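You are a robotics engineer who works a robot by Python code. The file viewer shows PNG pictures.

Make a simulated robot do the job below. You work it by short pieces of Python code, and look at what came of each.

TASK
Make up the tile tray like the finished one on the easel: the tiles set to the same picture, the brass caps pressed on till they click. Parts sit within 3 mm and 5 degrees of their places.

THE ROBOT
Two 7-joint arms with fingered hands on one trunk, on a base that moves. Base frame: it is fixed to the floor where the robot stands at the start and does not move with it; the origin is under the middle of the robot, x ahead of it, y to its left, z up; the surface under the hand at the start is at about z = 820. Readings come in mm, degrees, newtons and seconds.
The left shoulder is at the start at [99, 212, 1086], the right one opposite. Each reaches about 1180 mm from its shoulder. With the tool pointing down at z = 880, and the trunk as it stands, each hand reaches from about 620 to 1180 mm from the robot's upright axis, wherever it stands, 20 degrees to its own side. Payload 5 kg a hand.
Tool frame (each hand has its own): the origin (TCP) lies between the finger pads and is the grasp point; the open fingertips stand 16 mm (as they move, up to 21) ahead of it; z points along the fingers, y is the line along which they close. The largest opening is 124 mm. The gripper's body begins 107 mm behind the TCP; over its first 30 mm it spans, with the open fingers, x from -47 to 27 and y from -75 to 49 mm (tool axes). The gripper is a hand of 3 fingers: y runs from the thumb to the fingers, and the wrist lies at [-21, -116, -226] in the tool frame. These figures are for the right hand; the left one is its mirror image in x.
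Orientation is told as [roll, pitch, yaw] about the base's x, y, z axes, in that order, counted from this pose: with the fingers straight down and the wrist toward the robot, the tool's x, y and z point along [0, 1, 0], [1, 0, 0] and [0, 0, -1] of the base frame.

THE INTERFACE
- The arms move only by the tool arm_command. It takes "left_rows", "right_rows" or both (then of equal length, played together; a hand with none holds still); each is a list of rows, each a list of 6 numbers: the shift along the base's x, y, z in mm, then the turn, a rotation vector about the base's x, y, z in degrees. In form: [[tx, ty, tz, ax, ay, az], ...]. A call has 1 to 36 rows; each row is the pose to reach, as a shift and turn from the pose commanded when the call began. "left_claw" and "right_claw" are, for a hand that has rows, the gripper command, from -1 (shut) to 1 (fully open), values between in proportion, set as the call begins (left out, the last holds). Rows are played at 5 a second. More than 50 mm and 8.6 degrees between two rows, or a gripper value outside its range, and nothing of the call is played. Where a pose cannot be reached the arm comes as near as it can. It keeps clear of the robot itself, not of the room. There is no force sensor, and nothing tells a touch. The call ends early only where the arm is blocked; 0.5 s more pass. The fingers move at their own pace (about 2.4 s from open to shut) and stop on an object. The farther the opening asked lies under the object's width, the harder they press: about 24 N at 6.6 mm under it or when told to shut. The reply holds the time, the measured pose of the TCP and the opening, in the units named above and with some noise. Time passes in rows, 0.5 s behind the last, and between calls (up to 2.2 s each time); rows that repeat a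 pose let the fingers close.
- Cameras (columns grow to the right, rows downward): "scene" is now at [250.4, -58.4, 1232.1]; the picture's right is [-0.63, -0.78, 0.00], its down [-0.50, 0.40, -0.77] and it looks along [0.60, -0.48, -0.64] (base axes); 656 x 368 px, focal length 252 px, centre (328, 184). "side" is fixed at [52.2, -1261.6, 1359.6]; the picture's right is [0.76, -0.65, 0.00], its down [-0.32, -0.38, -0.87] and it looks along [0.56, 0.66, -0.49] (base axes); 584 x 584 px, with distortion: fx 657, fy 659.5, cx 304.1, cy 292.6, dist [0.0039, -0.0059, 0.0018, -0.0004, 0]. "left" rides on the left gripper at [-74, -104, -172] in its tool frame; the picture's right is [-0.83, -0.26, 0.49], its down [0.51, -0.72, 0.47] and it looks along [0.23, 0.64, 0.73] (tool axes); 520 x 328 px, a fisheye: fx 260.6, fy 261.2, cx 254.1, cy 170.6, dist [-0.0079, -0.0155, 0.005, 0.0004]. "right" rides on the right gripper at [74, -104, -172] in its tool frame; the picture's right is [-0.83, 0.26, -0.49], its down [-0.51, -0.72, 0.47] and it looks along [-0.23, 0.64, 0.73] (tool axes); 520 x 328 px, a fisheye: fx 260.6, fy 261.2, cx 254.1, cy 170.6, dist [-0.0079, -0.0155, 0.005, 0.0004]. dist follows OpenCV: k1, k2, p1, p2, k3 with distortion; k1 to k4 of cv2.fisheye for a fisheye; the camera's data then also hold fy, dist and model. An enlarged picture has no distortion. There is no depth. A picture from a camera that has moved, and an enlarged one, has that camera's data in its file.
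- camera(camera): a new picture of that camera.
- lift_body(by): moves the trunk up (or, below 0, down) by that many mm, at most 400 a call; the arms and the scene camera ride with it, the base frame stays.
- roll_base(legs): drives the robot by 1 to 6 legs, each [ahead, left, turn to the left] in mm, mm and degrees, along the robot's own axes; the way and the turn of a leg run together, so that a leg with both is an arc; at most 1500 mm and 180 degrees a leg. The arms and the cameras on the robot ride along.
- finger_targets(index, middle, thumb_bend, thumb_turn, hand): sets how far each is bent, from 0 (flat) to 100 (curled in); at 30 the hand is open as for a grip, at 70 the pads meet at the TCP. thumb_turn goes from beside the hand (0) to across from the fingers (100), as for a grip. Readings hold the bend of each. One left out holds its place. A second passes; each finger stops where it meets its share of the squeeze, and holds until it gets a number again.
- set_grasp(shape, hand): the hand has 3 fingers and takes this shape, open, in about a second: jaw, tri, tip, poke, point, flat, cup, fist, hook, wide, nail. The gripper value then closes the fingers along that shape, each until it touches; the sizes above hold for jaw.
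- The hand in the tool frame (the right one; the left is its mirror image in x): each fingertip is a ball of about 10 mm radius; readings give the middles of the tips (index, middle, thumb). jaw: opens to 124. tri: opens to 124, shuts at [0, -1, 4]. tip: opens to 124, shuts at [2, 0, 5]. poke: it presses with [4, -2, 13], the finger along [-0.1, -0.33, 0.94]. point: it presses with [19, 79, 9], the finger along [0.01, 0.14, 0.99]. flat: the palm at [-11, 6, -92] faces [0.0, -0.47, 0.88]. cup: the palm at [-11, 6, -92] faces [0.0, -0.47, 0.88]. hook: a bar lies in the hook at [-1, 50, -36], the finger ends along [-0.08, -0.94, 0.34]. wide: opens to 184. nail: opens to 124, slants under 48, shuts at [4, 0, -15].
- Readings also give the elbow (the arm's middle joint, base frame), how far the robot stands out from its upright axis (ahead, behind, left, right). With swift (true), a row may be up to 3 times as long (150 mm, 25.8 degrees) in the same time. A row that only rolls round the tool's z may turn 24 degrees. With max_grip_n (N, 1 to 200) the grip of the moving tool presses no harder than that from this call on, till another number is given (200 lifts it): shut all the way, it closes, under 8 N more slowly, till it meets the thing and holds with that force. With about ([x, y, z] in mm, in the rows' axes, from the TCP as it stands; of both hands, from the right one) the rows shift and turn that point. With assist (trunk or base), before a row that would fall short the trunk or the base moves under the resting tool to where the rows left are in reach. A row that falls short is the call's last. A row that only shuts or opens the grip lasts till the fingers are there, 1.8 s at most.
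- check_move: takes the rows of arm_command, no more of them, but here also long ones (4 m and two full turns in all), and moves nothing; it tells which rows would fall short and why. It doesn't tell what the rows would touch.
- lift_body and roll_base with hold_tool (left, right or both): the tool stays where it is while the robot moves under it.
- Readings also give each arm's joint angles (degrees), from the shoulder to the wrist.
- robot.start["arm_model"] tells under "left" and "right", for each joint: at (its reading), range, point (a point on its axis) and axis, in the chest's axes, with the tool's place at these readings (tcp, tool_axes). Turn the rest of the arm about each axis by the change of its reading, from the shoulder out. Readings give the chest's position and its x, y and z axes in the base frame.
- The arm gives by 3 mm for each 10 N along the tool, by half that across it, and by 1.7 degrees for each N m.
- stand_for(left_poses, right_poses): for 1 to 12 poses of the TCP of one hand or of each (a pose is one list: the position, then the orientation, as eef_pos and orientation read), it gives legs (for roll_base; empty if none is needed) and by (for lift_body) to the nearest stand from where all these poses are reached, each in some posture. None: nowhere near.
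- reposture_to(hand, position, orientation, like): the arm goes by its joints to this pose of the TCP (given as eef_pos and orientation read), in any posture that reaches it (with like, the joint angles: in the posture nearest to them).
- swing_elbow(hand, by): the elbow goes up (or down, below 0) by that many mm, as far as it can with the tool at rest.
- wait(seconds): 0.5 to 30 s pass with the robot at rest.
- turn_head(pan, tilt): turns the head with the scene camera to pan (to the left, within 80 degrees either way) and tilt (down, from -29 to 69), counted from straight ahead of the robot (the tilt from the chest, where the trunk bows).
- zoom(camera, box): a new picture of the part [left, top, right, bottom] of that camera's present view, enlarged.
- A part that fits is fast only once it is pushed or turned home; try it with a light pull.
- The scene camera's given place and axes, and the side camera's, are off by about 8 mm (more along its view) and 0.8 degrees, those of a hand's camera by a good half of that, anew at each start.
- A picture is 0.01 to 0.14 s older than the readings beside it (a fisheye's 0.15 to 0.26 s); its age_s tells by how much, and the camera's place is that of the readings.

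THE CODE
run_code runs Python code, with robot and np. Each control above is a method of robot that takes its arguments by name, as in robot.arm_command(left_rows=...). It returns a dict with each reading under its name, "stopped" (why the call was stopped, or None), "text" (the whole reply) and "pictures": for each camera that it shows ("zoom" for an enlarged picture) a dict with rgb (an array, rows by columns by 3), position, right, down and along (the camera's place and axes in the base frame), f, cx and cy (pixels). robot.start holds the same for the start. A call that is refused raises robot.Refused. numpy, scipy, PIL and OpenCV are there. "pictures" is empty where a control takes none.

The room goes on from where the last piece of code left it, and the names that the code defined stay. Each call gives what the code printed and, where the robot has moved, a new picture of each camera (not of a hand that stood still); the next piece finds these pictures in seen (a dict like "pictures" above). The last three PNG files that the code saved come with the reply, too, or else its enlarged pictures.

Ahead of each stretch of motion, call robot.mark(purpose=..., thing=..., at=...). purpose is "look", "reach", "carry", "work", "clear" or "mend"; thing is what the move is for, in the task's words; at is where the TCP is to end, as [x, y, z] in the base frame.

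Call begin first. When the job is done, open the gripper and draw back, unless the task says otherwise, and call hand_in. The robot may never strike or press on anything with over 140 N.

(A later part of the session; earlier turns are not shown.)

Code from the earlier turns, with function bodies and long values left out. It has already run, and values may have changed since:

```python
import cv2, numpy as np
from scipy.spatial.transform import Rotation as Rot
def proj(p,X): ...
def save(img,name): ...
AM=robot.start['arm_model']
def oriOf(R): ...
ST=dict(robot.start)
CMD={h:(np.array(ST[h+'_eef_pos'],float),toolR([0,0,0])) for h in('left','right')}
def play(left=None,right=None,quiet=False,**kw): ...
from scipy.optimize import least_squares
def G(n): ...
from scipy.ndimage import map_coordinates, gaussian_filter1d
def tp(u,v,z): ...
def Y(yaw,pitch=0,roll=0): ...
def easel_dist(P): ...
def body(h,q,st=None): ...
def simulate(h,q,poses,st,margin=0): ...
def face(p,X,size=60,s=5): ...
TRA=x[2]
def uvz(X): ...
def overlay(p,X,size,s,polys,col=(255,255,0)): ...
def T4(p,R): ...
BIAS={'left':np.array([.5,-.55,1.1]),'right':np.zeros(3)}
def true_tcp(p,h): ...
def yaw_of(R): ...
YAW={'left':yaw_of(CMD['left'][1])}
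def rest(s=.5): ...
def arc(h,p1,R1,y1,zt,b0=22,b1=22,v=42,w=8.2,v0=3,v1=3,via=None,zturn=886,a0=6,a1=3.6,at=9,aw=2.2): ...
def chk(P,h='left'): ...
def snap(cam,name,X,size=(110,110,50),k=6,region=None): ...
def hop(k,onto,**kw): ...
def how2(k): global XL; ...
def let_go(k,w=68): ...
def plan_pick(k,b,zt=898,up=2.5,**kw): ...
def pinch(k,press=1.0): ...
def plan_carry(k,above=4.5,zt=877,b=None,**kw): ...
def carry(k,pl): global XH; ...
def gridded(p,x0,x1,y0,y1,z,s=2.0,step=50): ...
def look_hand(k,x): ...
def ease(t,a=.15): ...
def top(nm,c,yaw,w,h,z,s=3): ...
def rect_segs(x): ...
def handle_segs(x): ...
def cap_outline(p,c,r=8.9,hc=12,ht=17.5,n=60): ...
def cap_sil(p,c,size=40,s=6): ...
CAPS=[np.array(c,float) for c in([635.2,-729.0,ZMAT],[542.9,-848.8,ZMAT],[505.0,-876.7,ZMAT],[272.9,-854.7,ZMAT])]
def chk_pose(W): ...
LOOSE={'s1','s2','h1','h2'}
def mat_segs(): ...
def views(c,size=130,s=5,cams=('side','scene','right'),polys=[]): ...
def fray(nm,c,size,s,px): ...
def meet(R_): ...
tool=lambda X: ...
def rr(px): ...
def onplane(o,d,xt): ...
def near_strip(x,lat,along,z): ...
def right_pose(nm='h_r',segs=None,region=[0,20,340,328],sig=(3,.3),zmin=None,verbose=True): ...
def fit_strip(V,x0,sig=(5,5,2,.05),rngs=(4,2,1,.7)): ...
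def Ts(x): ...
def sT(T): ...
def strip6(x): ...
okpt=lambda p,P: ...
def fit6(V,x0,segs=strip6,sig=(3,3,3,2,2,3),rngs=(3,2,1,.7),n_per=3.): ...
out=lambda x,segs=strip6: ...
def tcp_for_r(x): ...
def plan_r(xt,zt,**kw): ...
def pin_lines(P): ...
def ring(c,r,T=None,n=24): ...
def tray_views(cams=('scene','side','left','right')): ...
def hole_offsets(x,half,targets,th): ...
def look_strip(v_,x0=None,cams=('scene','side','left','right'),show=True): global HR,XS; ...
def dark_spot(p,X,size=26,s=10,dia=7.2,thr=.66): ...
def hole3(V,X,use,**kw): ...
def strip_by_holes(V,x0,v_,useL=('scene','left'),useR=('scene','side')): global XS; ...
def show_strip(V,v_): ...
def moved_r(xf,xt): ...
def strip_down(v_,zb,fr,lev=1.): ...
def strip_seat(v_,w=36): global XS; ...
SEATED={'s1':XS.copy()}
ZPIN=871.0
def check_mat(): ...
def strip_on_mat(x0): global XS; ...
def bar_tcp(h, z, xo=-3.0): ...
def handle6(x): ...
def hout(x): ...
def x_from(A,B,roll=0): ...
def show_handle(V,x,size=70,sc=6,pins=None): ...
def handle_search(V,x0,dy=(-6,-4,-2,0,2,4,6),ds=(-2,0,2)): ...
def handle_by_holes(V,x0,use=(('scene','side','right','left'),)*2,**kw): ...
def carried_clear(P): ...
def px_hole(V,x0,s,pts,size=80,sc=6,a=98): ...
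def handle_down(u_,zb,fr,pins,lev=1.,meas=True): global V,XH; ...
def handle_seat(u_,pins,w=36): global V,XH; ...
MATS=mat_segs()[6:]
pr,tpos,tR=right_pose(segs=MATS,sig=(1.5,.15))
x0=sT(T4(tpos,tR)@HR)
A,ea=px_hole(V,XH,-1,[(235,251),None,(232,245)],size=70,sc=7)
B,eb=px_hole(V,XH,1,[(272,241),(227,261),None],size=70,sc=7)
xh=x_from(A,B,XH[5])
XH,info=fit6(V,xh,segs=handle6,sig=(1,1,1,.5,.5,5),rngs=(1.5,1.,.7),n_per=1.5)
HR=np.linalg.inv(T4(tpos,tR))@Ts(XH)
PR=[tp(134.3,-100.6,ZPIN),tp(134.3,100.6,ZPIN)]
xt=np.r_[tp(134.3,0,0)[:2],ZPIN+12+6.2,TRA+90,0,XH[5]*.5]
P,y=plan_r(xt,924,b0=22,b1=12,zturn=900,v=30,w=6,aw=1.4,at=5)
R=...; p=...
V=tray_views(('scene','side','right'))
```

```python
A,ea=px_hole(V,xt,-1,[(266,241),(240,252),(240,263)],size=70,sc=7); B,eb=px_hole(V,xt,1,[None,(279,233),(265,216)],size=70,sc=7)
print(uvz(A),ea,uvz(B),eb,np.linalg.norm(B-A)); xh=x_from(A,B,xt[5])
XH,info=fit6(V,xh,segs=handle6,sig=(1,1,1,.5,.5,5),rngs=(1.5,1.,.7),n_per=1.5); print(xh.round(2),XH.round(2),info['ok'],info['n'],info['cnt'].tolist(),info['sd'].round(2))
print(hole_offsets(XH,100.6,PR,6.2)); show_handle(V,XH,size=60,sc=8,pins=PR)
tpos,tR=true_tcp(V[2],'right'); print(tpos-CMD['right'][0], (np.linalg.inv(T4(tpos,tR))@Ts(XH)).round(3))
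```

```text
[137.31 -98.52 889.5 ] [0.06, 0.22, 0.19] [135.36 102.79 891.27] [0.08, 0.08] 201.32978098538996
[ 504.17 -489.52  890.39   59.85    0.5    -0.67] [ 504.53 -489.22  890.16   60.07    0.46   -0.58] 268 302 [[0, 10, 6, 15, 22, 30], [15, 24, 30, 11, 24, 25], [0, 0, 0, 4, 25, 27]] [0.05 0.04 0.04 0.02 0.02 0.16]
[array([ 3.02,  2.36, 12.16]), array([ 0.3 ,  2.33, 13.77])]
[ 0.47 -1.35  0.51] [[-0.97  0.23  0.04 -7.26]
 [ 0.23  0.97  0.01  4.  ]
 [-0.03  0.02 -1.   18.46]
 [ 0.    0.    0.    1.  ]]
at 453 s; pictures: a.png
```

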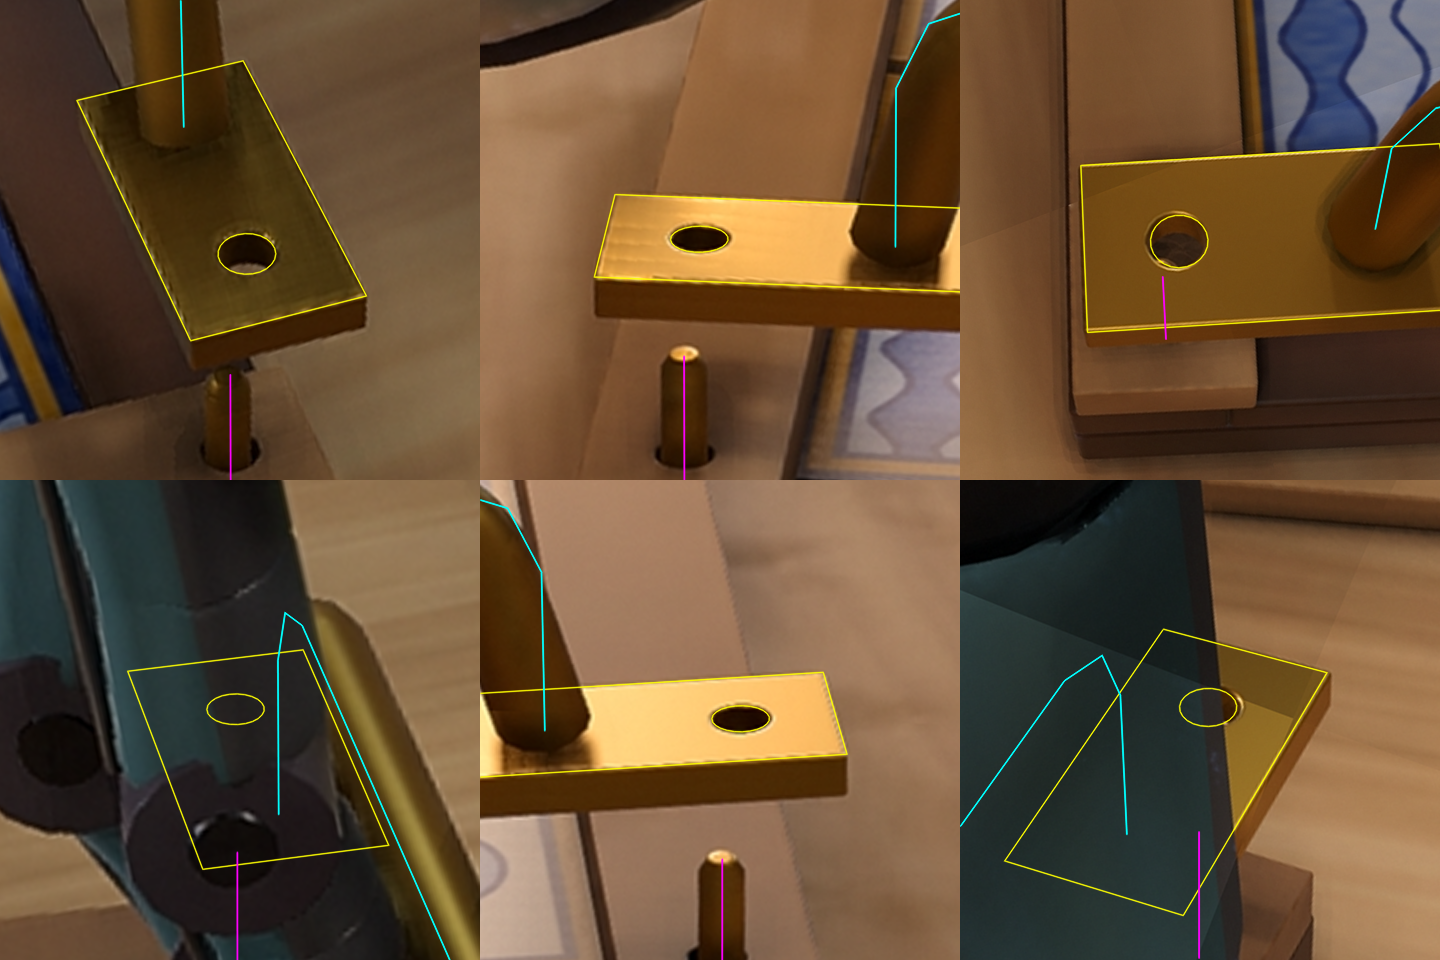

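```python
handle_down(134.3,ZPIN-3.5,(.9,.72,.56,.43,.32,.22,.11,0),PR)
```

```text
t=454.5 right pos [498.2, -482.4, 892.5] ori [2.0, 0.0, 46.2] w 0.0 | err [2.9 1.2 0.6] [-0.3 -0.1  0.3] q [-34, 105, 70, 120, 106, -52, -16]
[[7.7, 5.3, 5.0], [-16.2, 1.8, 2.1], [-1.7, -7.9, 1.8]]
  h_right d [-0.75  0.29 -0.63 -0.11  0.13 -0.27] rim [32  1 38 38 28  0 60  6] div 0 of 0 feats 169
[ 502.82 -486.41  873.67   58.58    0.64   -0.69] 299 316 [array([-1.13, -0.54, -4.64]), array([ 1.39, -0.56, -2.41])]
at 455 s; pictures: scene, right, side, a.png
```

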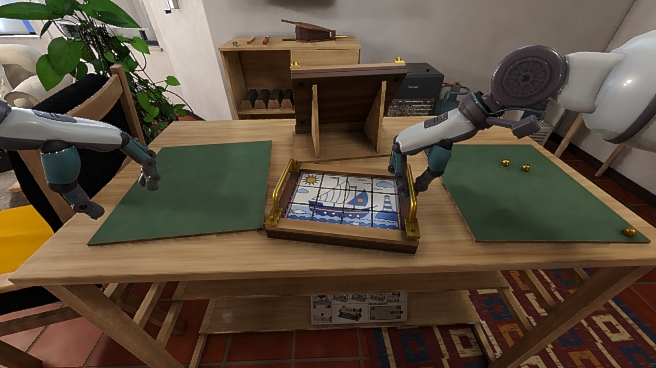

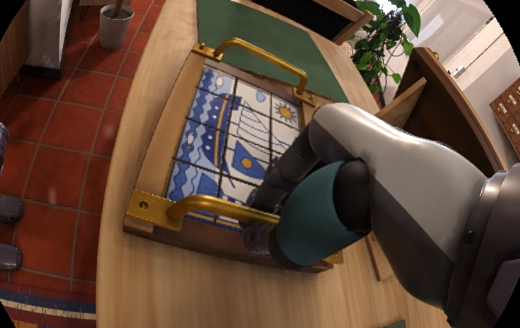

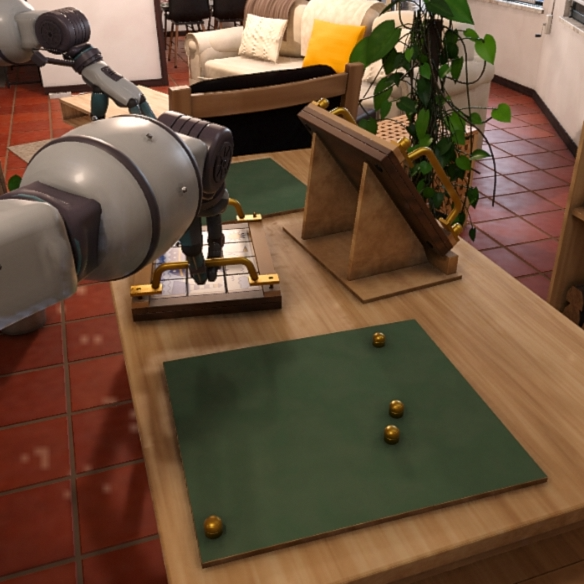

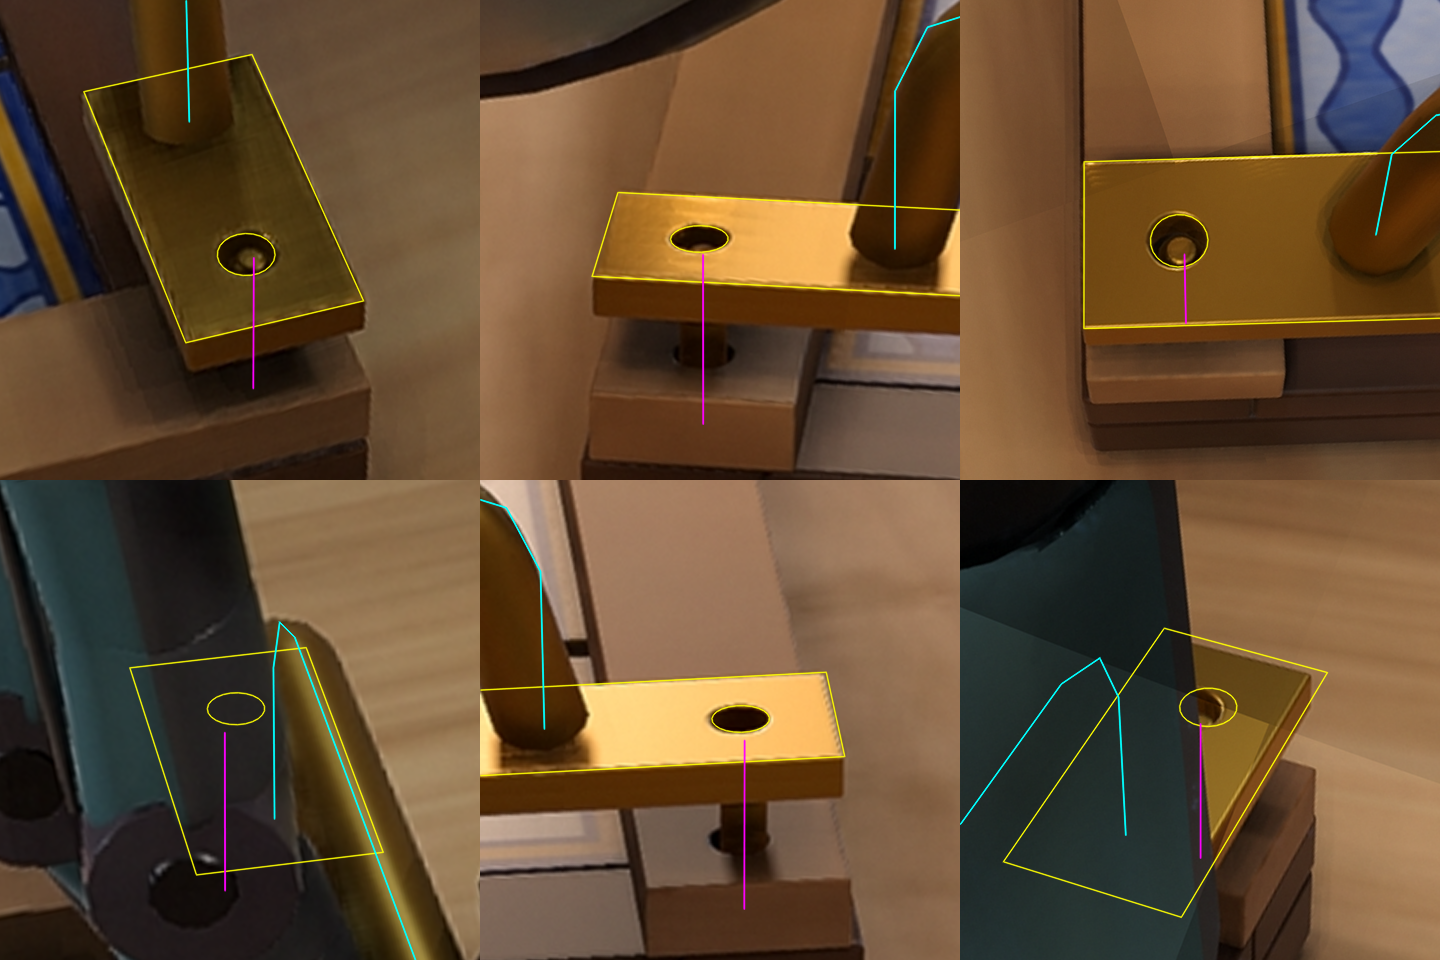

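```python
best=None
for du in(-.5,-1,-1.5,-2):
    T=Ts(XH); A=T[:3,:3]@np.array([-100.6,0,0])+T[:3,3]; B=T[:3,:3]@np.array([100.6,0,0])+T[:3,3]
    dd=B-V[1]['position']; dd/=np.linalg.norm(dd); B=B+dd*(-du)
    x,info=fit6(V,x_from(A,B,XH[5]),segs=handle6,sig=(1,1,1,.5,.5,3),rngs=(1.2,.8),n_per=1.5); print(du,x.round(2),info['ok'],info['n'],info['cnt'][2].tolist(),hole_offsets(x,100.6,PR,6.2))
    if best is None or info['ok']>best[0]: best=(info['ok'],x)
XH=best[1]; show_handle(V,XH,size=60,sc=8,pins=PR)
```

```text
-0.5 [ 502.81 -486.42  873.67   58.57    0.64   -0.67] 296 324 [0, 0, 0, 15, 26, 22] [array([-1.13, -0.53, -4.65]), array([ 1.41, -0.56, -2.4 ])]
-1 [ 502.82 -486.4   873.67   58.58    0.63   -0.72] 297 324 [0, 0, 0, 15, 26, 22] [array([-1.13, -0.54, -4.64]), array([ 1.38, -0.56, -2.42])]
-1.5 [ 502.85 -486.33  873.63   58.62    0.6    -0.85] 301 322 [0, 0, 0, 15, 26, 22] [array([-1.11, -0.55, -4.62]), array([ 1.25, -0.58, -2.52])]
-2 [ 503.36 -485.49  873.1    59.22    0.28   -0.86] 289 316 [0, 0, 0, 15, 26, 22] [array([-1.05, -0.59, -4.58]), array([-0.79, -0.59, -3.62])]
at 455 s; pictures: a.png
```

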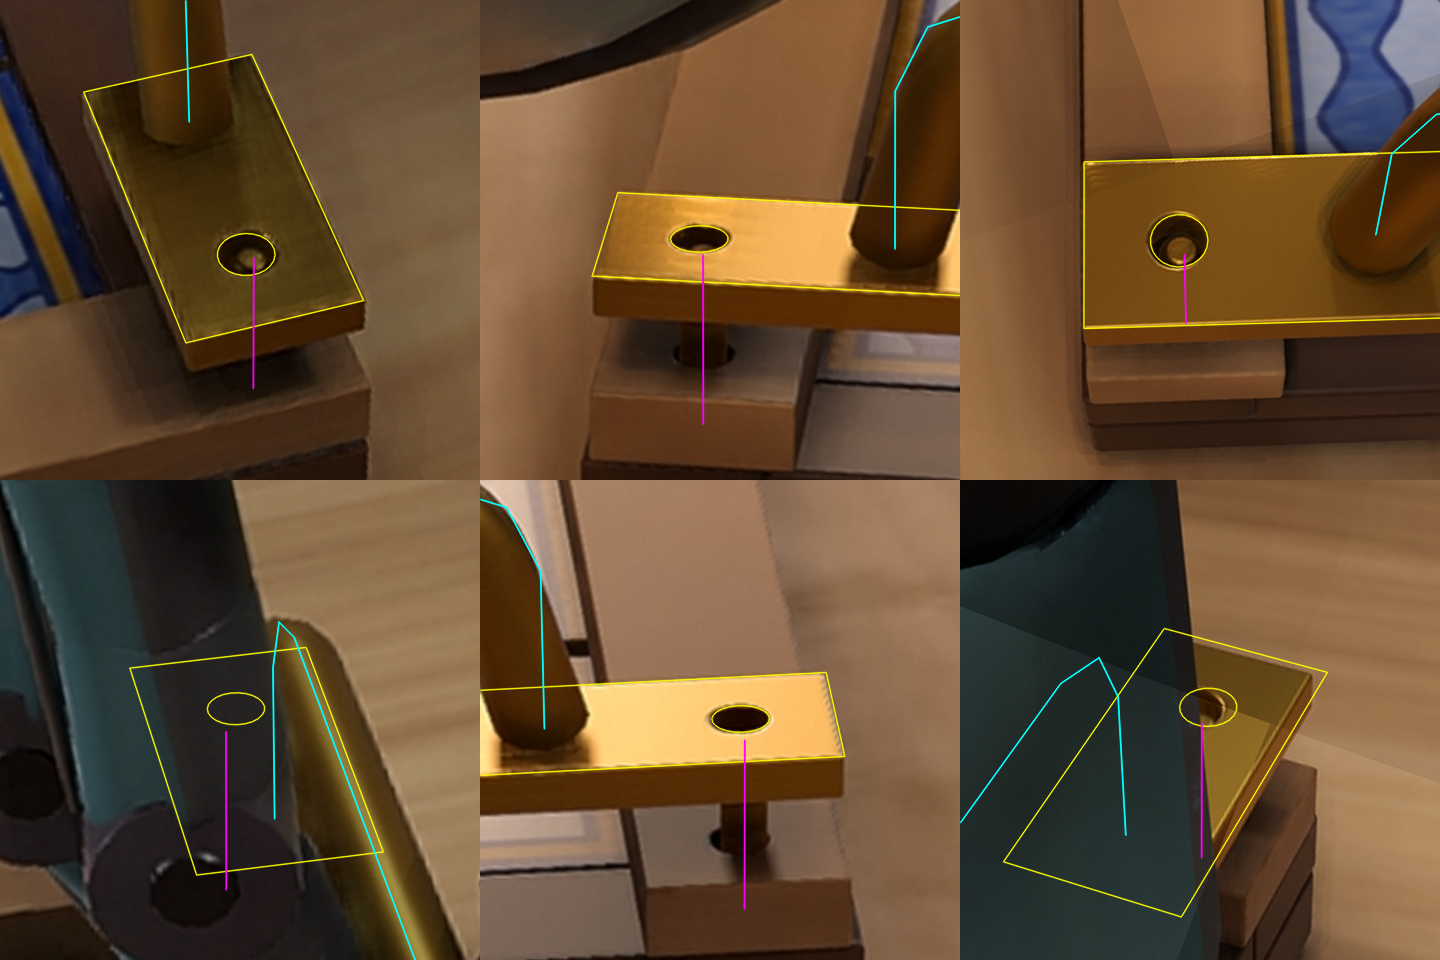

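```python
XH=np.array([503.3,-485.6,873.15,59.2,.28,-.86])
handle_seat(134.3,PR)
```

```text
t=456.3 right pos [499.3, -484.6, 881.3] ori [2.5, -0.5, 46.1] w 0.0 | err [3.9 0.3 0.2] [-0.1 -0.1  0.1] q [-34, 105, 70, 120, 106, -51, -17]
  h_right d [-0.04  0.15 -2.08 -0.11  0.33 -0.27] rim [31  2 39 50 24  1 59  6] div 0 of 0 feats 182
feet over the strip 0.32 [ 503.51 -487.43  863.02   59.02    0.11    0.71] 242 279
t=457.9 right pos [499.2, -484.6, 881.2] ori [2.3, -0.6, 46.0] w 36.1 | err [3.8 0.3 0.1] [-0.2 -0.3 -0. ] q [-34, 105, 70, 120, 106, -50, -17]
[[7.4, 27.0, 4.9], [-16.3, 26.8, 4.8], [-0.3, -29.3, 3.0]]
  h_right d [-0.69  0.87 -1.35 -0.12  0.33 -0.29] rim [25  2 36 55 34  0 59  5] div 0 of 0 feats 181
let go -0.05 [  0.16   0.58 862.65] [ 503.79 -487.11  862.65   59.15    0.09   -0.16] 314 334
at 458 s; pictures: scene, right, side, a.png
```

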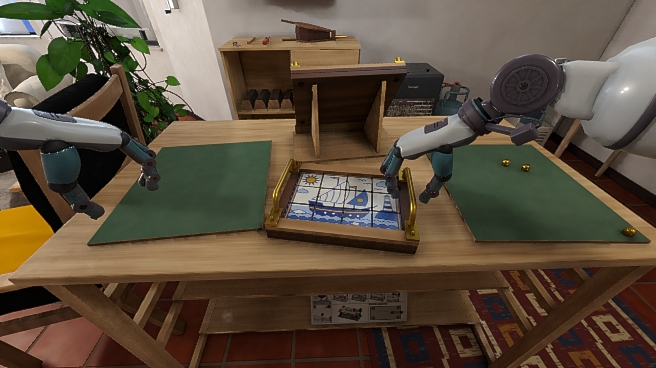

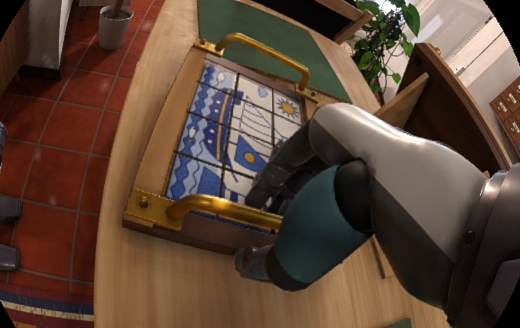

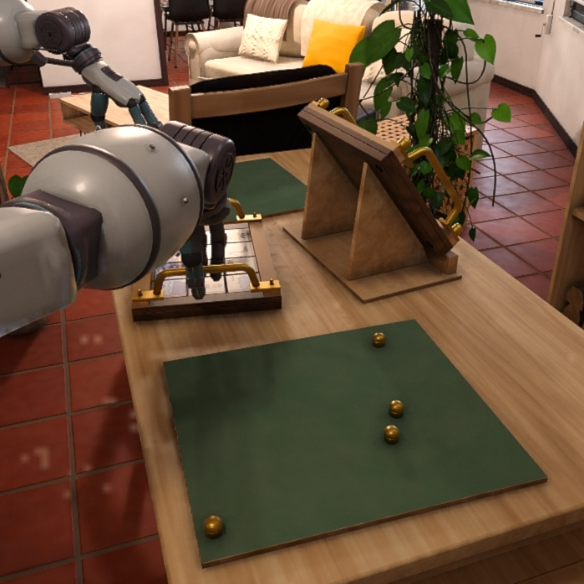

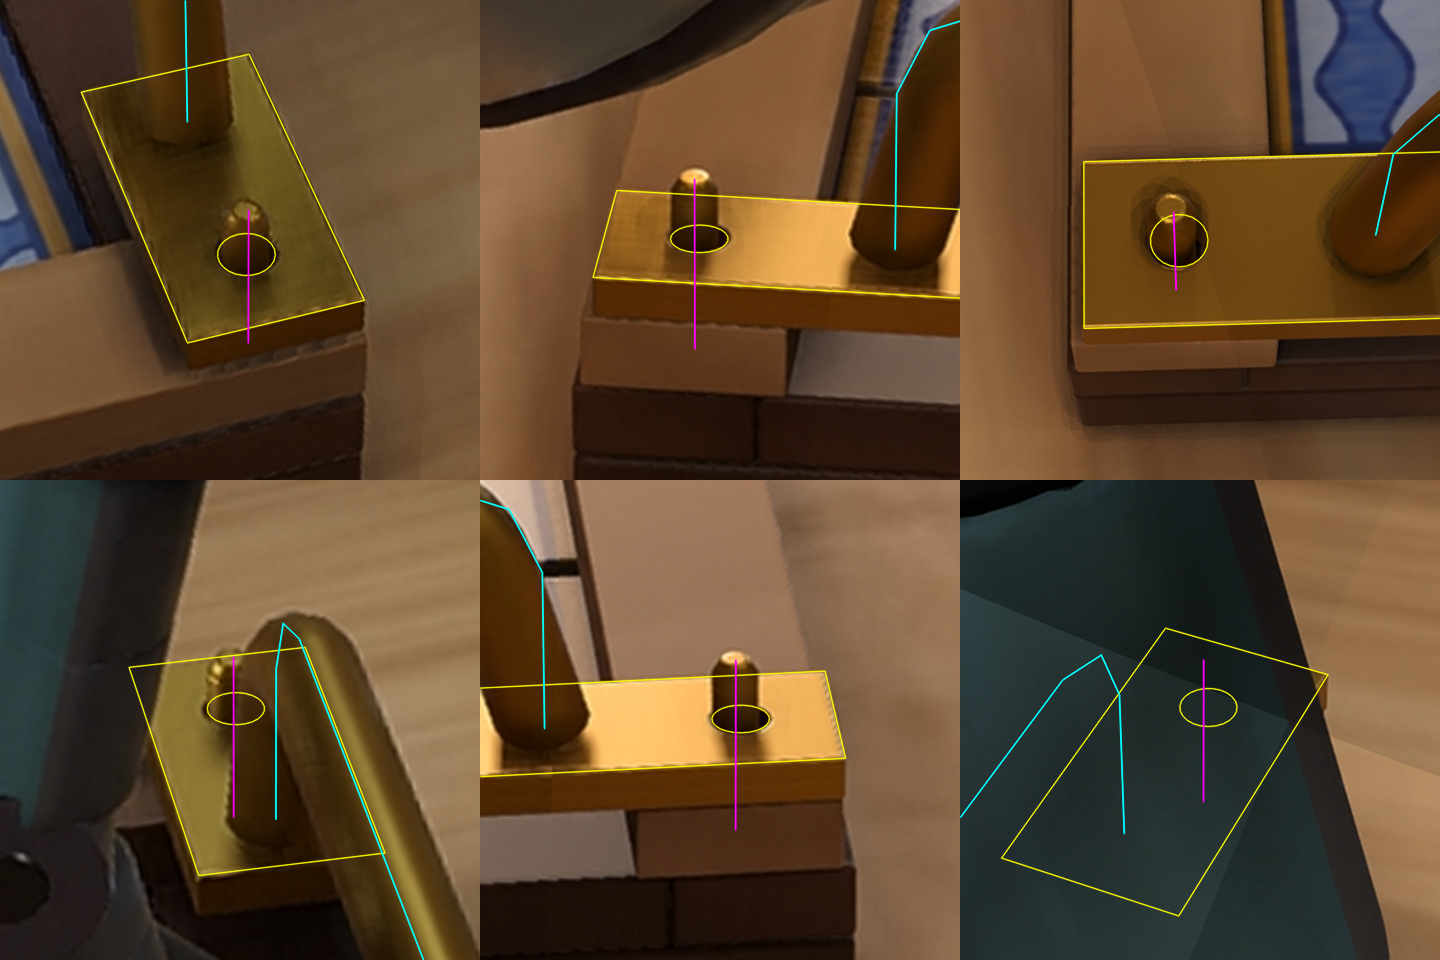

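```python
SEATED['h2']=XH.copy(); LOOSE.discard('h2')
ims=[];ims2=[]
for i,c in enumerate(CAPS):
    X=c+[0,0,8.5]
    v=snap('side','c%d'%i,X,(40,40,40)); ims.append(overlay(v,X,32,15,[ring(c,9),ring(c+[0,0,12],9)][:0]))
    v2=snap('scene','cs%d'%i,X,(40,40,40)); ims2.append(overlay(v2,X,32,15,[]))
    d=X-v['position']; print(i,'elev',np.degrees(np.arcsin(-d[2]/np.linalg.norm(d))).round(1),np.linalg.norm(d).round(0),cap_sil(v,X))
save(np.vstack([np.hstack(ims),np.hstack(ims2)]),'a.png')
```

```text
0 elev 33.6 946.0 (np.float64(-0.33333333333333215), np.float64(-0.33333333333333215), np.float64(18.333333333333332), np.float64(22.333333333333332))
1 elev 39.2 826.0 (np.float64(-0.08333333333333215), np.float64(-0.41666666666666785), np.float64(18.166666666666668), np.float64(22.5))
2 elev 41.4 790.0 (np.float64(-0.08333333333333215), np.float64(-0.5), np.float64(18.166666666666668), np.float64(22.666666666666668))
3 elev 48.6 697.0 (np.float64(-0.16666666666666785), np.float64(-0.33333333333333215), np.float64(18.666666666666668), np.float64(22.666666666666668))
at 458 s; pictures: a.png
```

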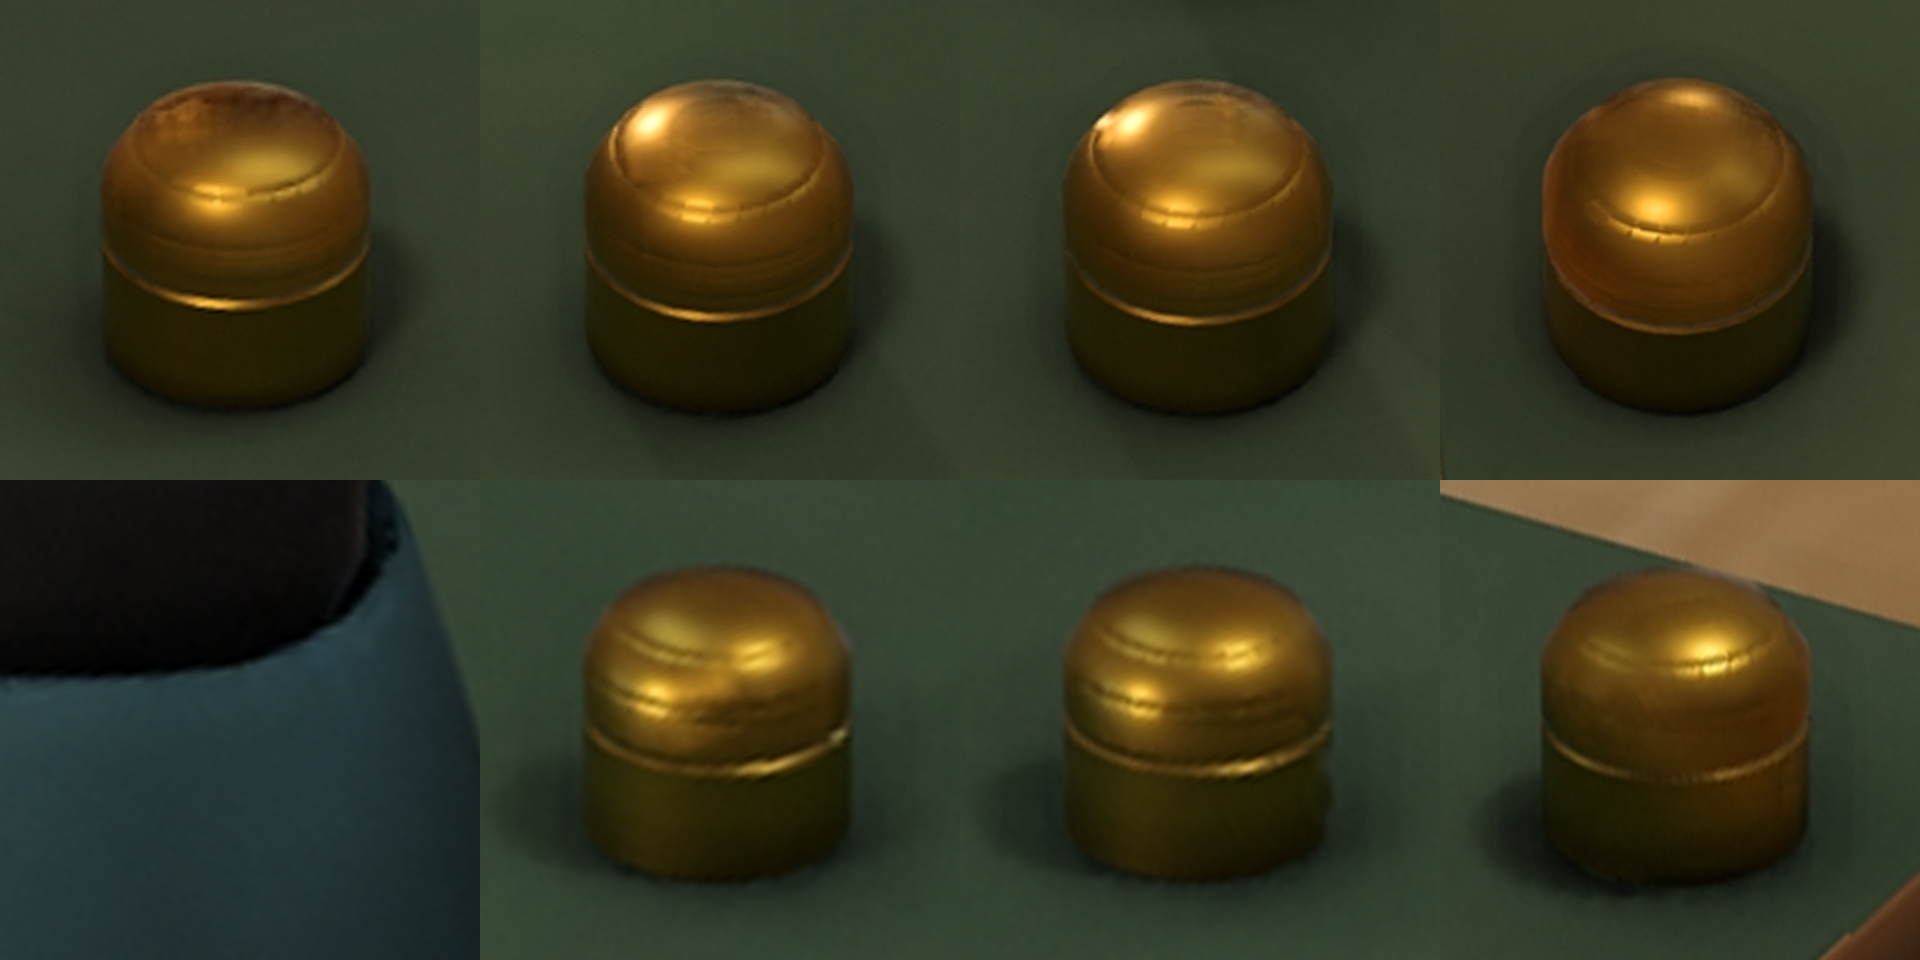

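```python
q0=np.array(ST['right_joint angles']); pc,Rc=CMD['right']; yc=yaw_of(Rc)
def sim_to(p,y,q=q0,p0=pc,y0=yc,pitch=0,roll=0):
    W=[(np.r_[(p0*(1-t)+p*t)[:2],930],Y(y0*(1-t)+y*t)) for t in np.linspace(0,1,14)]+[(np.r_[p[:2],z],Y(y,pitch,roll)) for z in(910,p[2])]
    return simulate('right',q,W,ST)
for nm,(u,v) in dict(NR=(134.3,-100.6),FR=(134.3,100.6),NL=(-134.3,-100.6),FL=(-134.3,100.6)).items():
    for y in(45,59,70,80,90):
        s=sim_to(tp(u,v,877),y); C,r,_=body('right',s[0],ST); k=int(np.argmin(easel_dist(C)-r)); print(nm,y,s[0].round(0),s[1:],k)
for i,c in enumerate(CAPS):
    for y in(0,25,50,70):
        s=sim_to(c+[0,0,14],y); print('cap',i,y,s[0].round(0),s[1:])
print(AM['right']['range'])
```

```text
NR 45 [-32.  99.  68. 135.  94. -51.  -3.] (0.0, 204, 225, 5) 14
NR 59 [-34. 101.  70. 131. 107. -53. -23.] (0.0, 204, 226, 5) 1
NR 70 [-35. 103.  71. 128. 115. -56. -38.] (0.1, 204, 226, 5) 2
NR 80 [-36. 105.  72. 125. 120. -60. -49.] (0.1, 204, 226, 5) 3
NR 90 [-38. 107.  73. 122. 125. -65. -60.] (0.3, 204, 227, 5) 4
FR 45 [-37. 112.  70. 104. 111. -51. -26.] (0.1, 98, 229, 5) 14
FR 59 [-40. 114.  73.  99. 121. -57. -45.] (0.2, 96, 228, 5) 1
FR 70 [-41. 117.  74.  96. 126. -63. -58.] (0.3, 94, 228, 5) 1
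FR 80 [-42. 119.  75.  92. 130. -69. -68.] (0.0, 92, 228, 5) 2
FR 90 [-43. 121.  76.  89. 132. -75. -77.] (0.0, 84, 228, 6) 4
NL 45 [-35. 138.  69. 123.  79. -43.  32.] (0.0, 204, 239, 5) 14
NL 59 [-36. 138.  71. 119.  94. -41.   6.] (0.0, 204, 238, 5) 2
NL 70 [-39. 138.  73. 116. 106. -43. -13.] (0.0, 204, 235, 5) 3
NL 80 [-41. 139.  76. 112. 114. -47. -29.] (0.0, 202, 233, 5) 4
NL 90 [-43. 140.  78. 109. 120. -52. -42.] (0.0, 187, 232, 5) 5
FL 45 [-40. 141.  72.  94. 103. -43.  -5.] (0.0, 31, 234, 5) 1
FL 59 [-43. 142.  76.  89. 115. -49. -28.] (0.0, 26, 231, 5) 2
FL 70 [-45. 143.  78.  84. 122. -55. -43.] (0.3, 19, 229, 5) 2
FL 80 [-47. 145.  80.  80. 126. -61. -55.] (0.3, 12, 228, 5) 3
FL 90 [-53. 147.  90.  76. 123. -72. -63.] (1.8, 3, 216, 9) 3
cap 0 0 [-37. 109.  65.  94.  86. -45.  15.] (0.0, 79, 198, 7)
cap 0 25 [-41. 111.  69.  85. 112. -48. -28.] (0.0, 59, 197, 6)
cap 0 50 [-45. 115.  73.  74. 128. -62. -62.] (0.3, 48, 196, 5)
cap 0 70 [-47. 121.  75.  64. 134. -76. -83.] (0.3, 51, 195, 6)
cap 1 0 [-35.  97.  66.  90.  95. -48.  -5.] (0.0, 152, 194, 8)
cap 1 25 [-39. 101.  69.  80. 119. -55. -44.] (0.0, 156, 194, 7)
cap 1 50 [-43. 107.  71.  69. 131. -70. -74.] (0.0, 161, 195, 6)
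cap 1 70 [-45. 113.  73.  59. 135. -84. -93.] (0.0, 168, 195, 7)
cap 2 0 [-34.  93.  66.  90.  97. -50. -10.] (0.0, 168, 192, 8)
cap 2 25 [-37.  97.  68.  80. 119. -58. -47.] (0.0, 172, 193, 7)
cap 2 50 [-41. 103.  70.  69. 131. -73. -76.] (0.0, 177, 194, 6)
cap 2 70 [-44. 109.  72.  60. 135. -86. -95.] (0.0, 182, 195, 7)
cap 3 0 [-27.  63.  72. 112.  91. -65. -16.] (0.0, 204, 113, 8)
cap 3 25 [-27.  67.  71. 104. 107. -72. -46.] (0.0, 204, 129, 7)
cap 3 50 [-28.  74.  70.  96. 118. -82. -71.] (0.0, 204, 154, 7)
cap 3 70 [-31.  79.  69.  91. 123. -92. -89.] (0.0, 204, 174, 7)
[[-66.0, 170.0], [-23.0, 147.0], [-147.0, 147.0], [2.0, 144.0], [-164.0, 164.0], [-115.0, 115.0], [-172.0, 172.0]]
at 458 s; pictures: none, as the robot has not moved
```

```python
YAW['right']=yaw_of(CMD['right'][1]); CPITCH=-2.; CAPT=np.array([-3.8,1.6])
def cap_tcp(c,y,gap):
    R=Y(y,CPITCH); return np.r_[(c-R[:,0]*CAPT[0]-R[:,1]*CAPT[1])[:2],c[2]+14.7+gap],R
BIAS['right']=np.array([1.5,.6,-.3]); y=42.
p1,R1=cap_tcp(CAPS[3],y,3.5); p1=p1-BIAS['right']
P=arc('right',p1,R1,y,936,b0=14,b1=60,v=46,v0=3,v1=2.5,zturn=924,a0=6); s=simulate('right',np.array(ST['right_joint angles']),P,ST); print(len(P),s)
for p,R in P[:7]+P[-9:]: print(uvz(p).round(0),oriOf(R).round(1))
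if chk(P,'right'):
    robot.mark(purpose='reach',thing='brass cap',at=p1.round().tolist())
    play(right=P); YAW['right']=y; rest(); print(ST['right_fingertips'])
    pr,tpos,tR=right_pose(segs=MATS,sig=(1.5,.15))
    c=CAPS[3]+[0,0,12]; print('cap in tool',tR.T@(CAPS[3]-tpos)); save(np.hstack(views(c,80,8,cams=('side','scene'))+[overlay(pr,c,80,8,[cap_outline(pr,CAPS[3])])]),'a.png')
```

```text
23 (array([-27.38,  70.4 ,  70.33,  98.03, 116.98, -78.8 , -64.27]), 0.3, 199, 141, 4)
[137.  -8. 885.] [ 2.7 -0.5 46. ]
[137.  -8. 894.] [ 2.7 -0.5 46. ]
[137.  -8. 908.] [ 2.7 -0.5 46. ]
[137.  -8. 926.] [ 2.7 -0.5 46. ]
[145.  -8. 935.] [ 2.7 -0.5 46. ]
[164.  -8. 936.] [ 2.6 -0.6 45.9]
[191.  -9. 936.] [ 2.4 -0.7 45.6]
[527. -15. 935.] [ 0.1 -1.9 42.1]
[552. -15. 927.] [ 0. -2. 42.]
[566. -15. 910.] [ 0. -2. 42.]
[570. -15. 892.] [ 0. -2. 42.]
[570. -15. 876.] [ 0. -2. 42.]
[570. -15. 864.] [ 0. -2. 42.]
[570. -15. 855.] [ 0. -2. 42.]
[570. -15. 849.] [ 0. -2. 42.]
[570. -15. 846.] [ 0. -2. 42.]
every row is in reach
t=462.9 right pos [269.8, -851.5, 846.0] ori [0.1, -2.2, 42.1] w 36.0 | err [ 2.1  2.  -0.3] [ 0.2 -0.1  0.1] q [-28, 71, 70, 98, 118, -78, -64]
[[7.4, 27.0, 4.9], [-16.3, 26.8, 4.8], [-0.3, -29.3, 3.0]]
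  h_r d [-0.01  0.08  0.05  0.03  0.   -0.16] rim [  0   0 110  94] div 0 of 0 feats 0
true tcp [ 269.35 -852.95  846.05] -cmd [ 1.69  0.6  -0.25] [-0.1  -1.99 42.13]
cap in tool [-3.64  0.82 18.3 ]
at 463 s; pictures: scene, right, side, a.png
```

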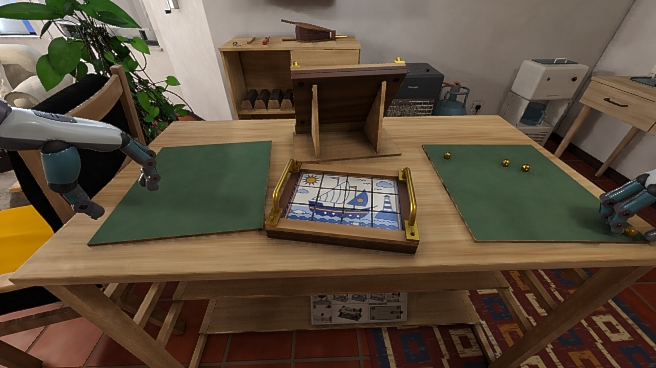

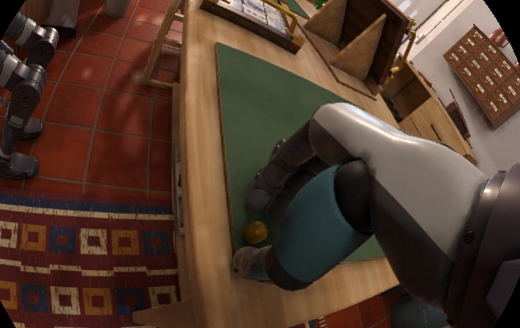

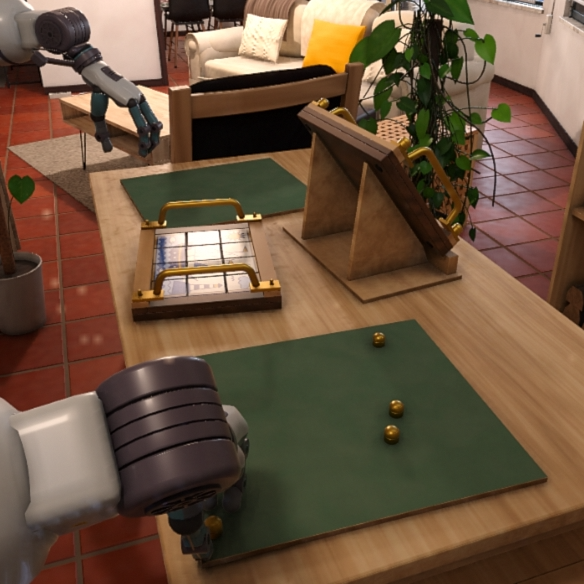

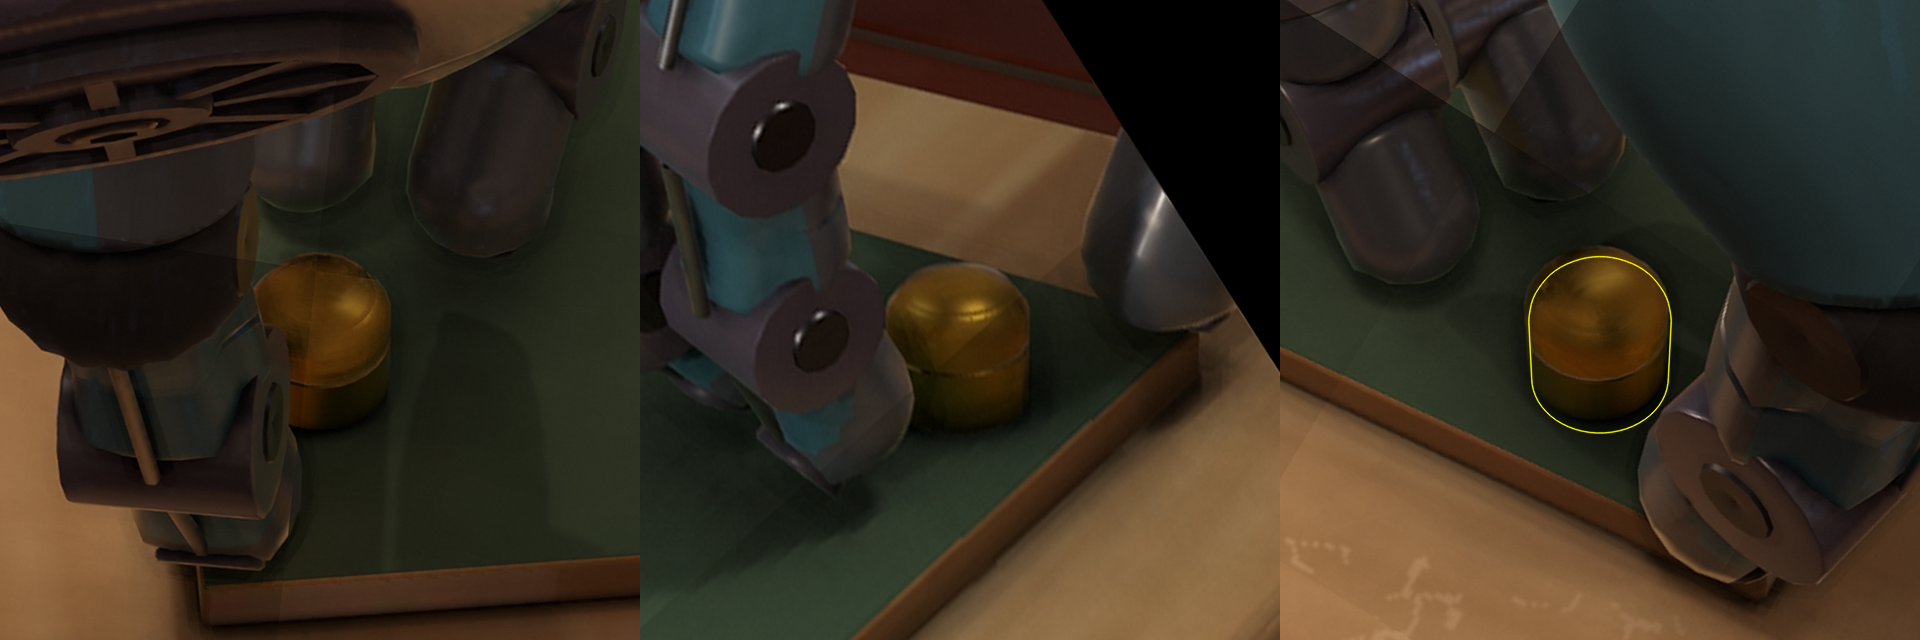

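```python
from scipy.ndimage import map_coordinates
CP=np.array([8.9,11.5,6.2,8.2])   # radius, shoulder height, dome height, groove height
def capR(x): return Rot.from_rotvec(np.radians([x[3],x[4],0])).as_matrix()
def cap_support(p,x,Q,nrm,cp=None):
    """signed distance (mm) of the sight rays through Q from the cap's outline, along the outward normals nrm"""
    r,hs,hd,_=CP if cp is None else cp; a=capR(x)[:,2]; D=Q-p['position']; D/=np.linalg.norm(D,axis=1)[:,None]
    n=nrm-(nrm*D).sum(1)[:,None]*D; n/=np.linalg.norm(n,axis=1)[:,None]; na=n@a; nr=np.sqrt(np.maximum(1-na**2,0))
    sup=np.where(na>0,hs*na+np.sqrt((r*nr)**2+(hd*na)**2),(r-.4)*nr+.4*na+.4)
    return ((p['position']-x[:3])*n).sum(1)-sup
def cap_edges(p,x,rng,size=40,s=10,groove=True):
    r,hs,hd,hg=CP; a=capR(x)[:,2]; X=x[:3]+a*9; im=cv2.GaussianBlur(face(p,X,size,s).astype(np.float32),(0,0),1.2)
    d=X-p['position']; D=np.linalg.norm(d); d/=D; u=np.cross(d,[0,0,1.]); u/=np.linalg.norm(u); v=np.cross(u,d)
    def toI(W): w=W-p['position']; sc=D/(w@d); return np.c_[w@u*sc,w@v*sc]
    t=np.linspace(0,2*np.pi,120,endpoint=False); Rm=capR(x)
    prof=[(r-.4,0),(r,.4),(r,hs)]+[(r*np.cos(b),hs+hd*np.sin(b)) for b in np.linspace(.1,1.5,15)]
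    W=np.vstack([np.c_[q*np.cos(t),q*np.sin(t),np.full(120,h)] for q,h in prof])@Rm.T+x[:3]; I=toI(W)
    H=I[cv2.convexHull(I.astype(np.float32),returnPoints=False).ravel()]; H=np.vstack([H,H[:1]]); sl=np.r_[0,np.cumsum(np.linalg.norm(np.diff(H,axis=0),axis=1))]
    f=lambda k:np.c_[np.interp(k%sl[-1],sl,H[:,0]),np.interp(k%sl[-1],sl,H[:,1])]
    k=np.arange(0,sl[-1],.8); Pq=f(k); T=f(k+.4)-f(k-.4); N=np.c_[T[:,1],-T[:,0]]; N/=np.linalg.norm(N,axis=1)[:,None]; N*=np.sign((N*(Pq-Pq.mean(0))).sum(1))[:,None]
    o=np.arange(-rng-.4,rng+.401,.05)
    def prof_(Pq,N):
        S=Pq[:,None]+N[:,None]*o[None,:,None]; return np.stack([map_coordinates(im[...,c],[(size/2-S[...,1])*s-.5,(S[...,0]+size/2)*s-.5],order=1) for c in range(3)],-1)
    pr=prof_(Pq,N); ye=(pr[...,0]*.6+pr[...,1]*.4-pr[...,2])/(pr.sum(-1)/3+10)   # yellowness
    g=np.linalg.norm(gaussian_filter1d(np.log(pr+12),3,axis=1,order=1),axis=2)[:,8:-8]/.05; j=g.argmax(1); m=g.max(1); ok=(m>.12)&(j>0)&(j<g.shape[1]-1)
    ins=ye[np.arange(len(j)),np.maximum(j+8-10,0)]; ok&=ins>.45
    E=Pq+N*o[j+8][:,None]; Q=X+E[:,:1]*u+E[:,1:]*v; N3=N[:,:1]*u+N[:,1:]*v
    Gq=np.zeros((0,3))
    if groove:
        Wg=np.c_[r*np.cos(t),r*np.sin(t),np.full(120,hg)]@Rm.T; fr=(Wg-np.outer(Wg@a,a))@(-d)/r>.22; Pg=toI(Wg[fr]+x[:3]); Ng=np.tile([0,1.],(len(Pg),1))
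        pg=prof_(Pg,Ng); L=np.log(pg[...,:2].mean(-1)+8); rd=-gaussian_filter1d(L,4,axis=1,order=2)[:,8:-8]/.0025; jg=rd.argmax(1); okg=(rd.max(1)>.25)&(jg>0)&(jg<rd.shape[1]-1)
        okg&=((pg[...,0]*.6+pg[...,1]*.4-pg[...,2])/(pg.sum(-1)/3+10)).min(1)>.4
        Eg=(Pg+Ng*o[jg+8][:,None])[okg]; Gq=X+Eg[:,:1]*u+Eg[:,1:]*v
    return Q[ok],N3[ok],Gq
def groove_res(p,x,Q,cp=None):
    r,_,_,hg=CP if cp is None else cp; a=capR(x)[:,2]; c=x[:3]+a*hg; D=Q-p['position']; D/=np.linalg.norm(D,axis=1)[:,None]
    t=((c-p['position'])@a)/(D@a); w=p['position']+D*t[:,None]-c; rr=np.linalg.norm(w,axis=1); e=w/rr[:,None]; tg=np.cross(a,e); n=np.cross(tg,D); n/=np.linalg.norm(n,axis=1)[:,None]
    return (rr-r)*np.abs((e*n).sum(1))
def cap_fit(V,x0,sig=(2,2,2,3,3),rngs=(2,1.2,.7,.5),verbose=True):
    x0=np.array(x0,float); x=x0.copy(); sig=np.array(sig,float)
    for rng in rngs:
        E=[cap_edges(p,x,rng) for p in V]; fs=max(.12,rng*.2)
        def raw(x): return [np.r_[cap_support(p,x,Q,N) if len(Q) else [],groove_res(p,x,Gq) if len(Gq) else []] for p,(Q,N,Gq) in zip(V,E)]
        def f(x): r=np.concatenate(raw(x)); return np.r_[np.sign(r)*fs*np.sqrt(np.log1p((r/fs)**2))/.3,(x-x0)/sig]
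        so=least_squares(f,x); x=so.x
    cnt=[(p['cam'],int((np.abs(r[:len(e[0])])<.2).sum()),int((np.abs(r[len(e[0]):])<.2).sum())) for p,r,e in zip(V,raw(x),E)]
    sd=np.sqrt(np.diag(np.linalg.inv(so.jac.T@so.jac)))
    if verbose: print('cap',x.round(2),cnt,'sd',sd.round(2))
    return x,E,sum(c[1]+c[2] for c in cnt)
def cap_polys(p,x):
    r,hs,hd,hg=CP; t=np.linspace(0,2*np.pi,60); Rm=capR(x)
    prof=[(r,0),(r,hs)]+[(r*np.cos(b),hs+hd*np.sin(b)) for b in np.linspace(.1,1.5,12)]
    W=np.vstack([np.c_[q*np.cos(t),q*np.sin(t),np.full(60,h)] for q,h in prof])@Rm.T+x[:3]
    H=W[cv2.convexHull(proj(p,W).astype(np.float32),returnPoints=False).ravel()]
    g=np.c_[r*np.cos(t),r*np.sin(t),np.full(60,hg)]@Rm.T+x[:3]
    return [H,(g,(0,255,255))]
# shape from the earlier pictures
S=[]
for i in(1,2,3):
    Vc=[G('c%d'%i),G('cs%d'%i)]; x,E,_=cap_fit(Vc,np.r_[CAPS[i],0,0],sig=(2,2,1,.01,.01)); S.append((Vc,x,E))
def f(v):
    r=[]
    for k,(Vc,x,E) in enumerate(S):
        xx=np.r_[v[4+3*k:7+3*k],0,0]
        for p,(Q,N,Gq) in zip(Vc,E): r+=[cap_support(p,xx,Q,N,v[:4]),groove_res(p,xx,Gq,v[:4])]
    return np.concatenate(r)
so=least_squares(f,np.r_[CP,np.concatenate([s[1][:3] for s in S])],loss='cauchy',f_scale=.1); print(so.x.round(2),np.median(np.abs(so.fun)))
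CP=so.x[:4]
save(np.vstack([np.hstack([overlay(s[0][j],s[1][:3]+[0,0,9],32,15,cap_polys(s[0][j],np.r_[so.x[4+3*k:7+3*k],0,0])) for k,s in enumerate(S)]) for j in(0,1)]),'a.png')
```

```text
cap [ 542.95 -848.7   828.73    0.     -0.  ] [('side', 38, 49), ('scene', 63, 43)] sd [0.05 0.05 0.05 0.01 0.01]
cap [ 504.99 -876.57  828.76    0.     -0.  ] [('side', 43, 48), ('scene', 65, 48)] sd [0.05 0.05 0.04 0.01 0.01]
cap [ 273.09 -854.35  828.69    0.     -0.  ] [('side', 31, 48), ('scene', 64, 50)] sd [0.04 0.06 0.05 0.01 0.01]
[   8.89   10.9     7.41    8.36  542.95 -848.7   828.59  504.98 -876.57  828.62  273.11 -854.36  828.6 ] 0.07768166852744685
at 463 s; pictures: a.png
```

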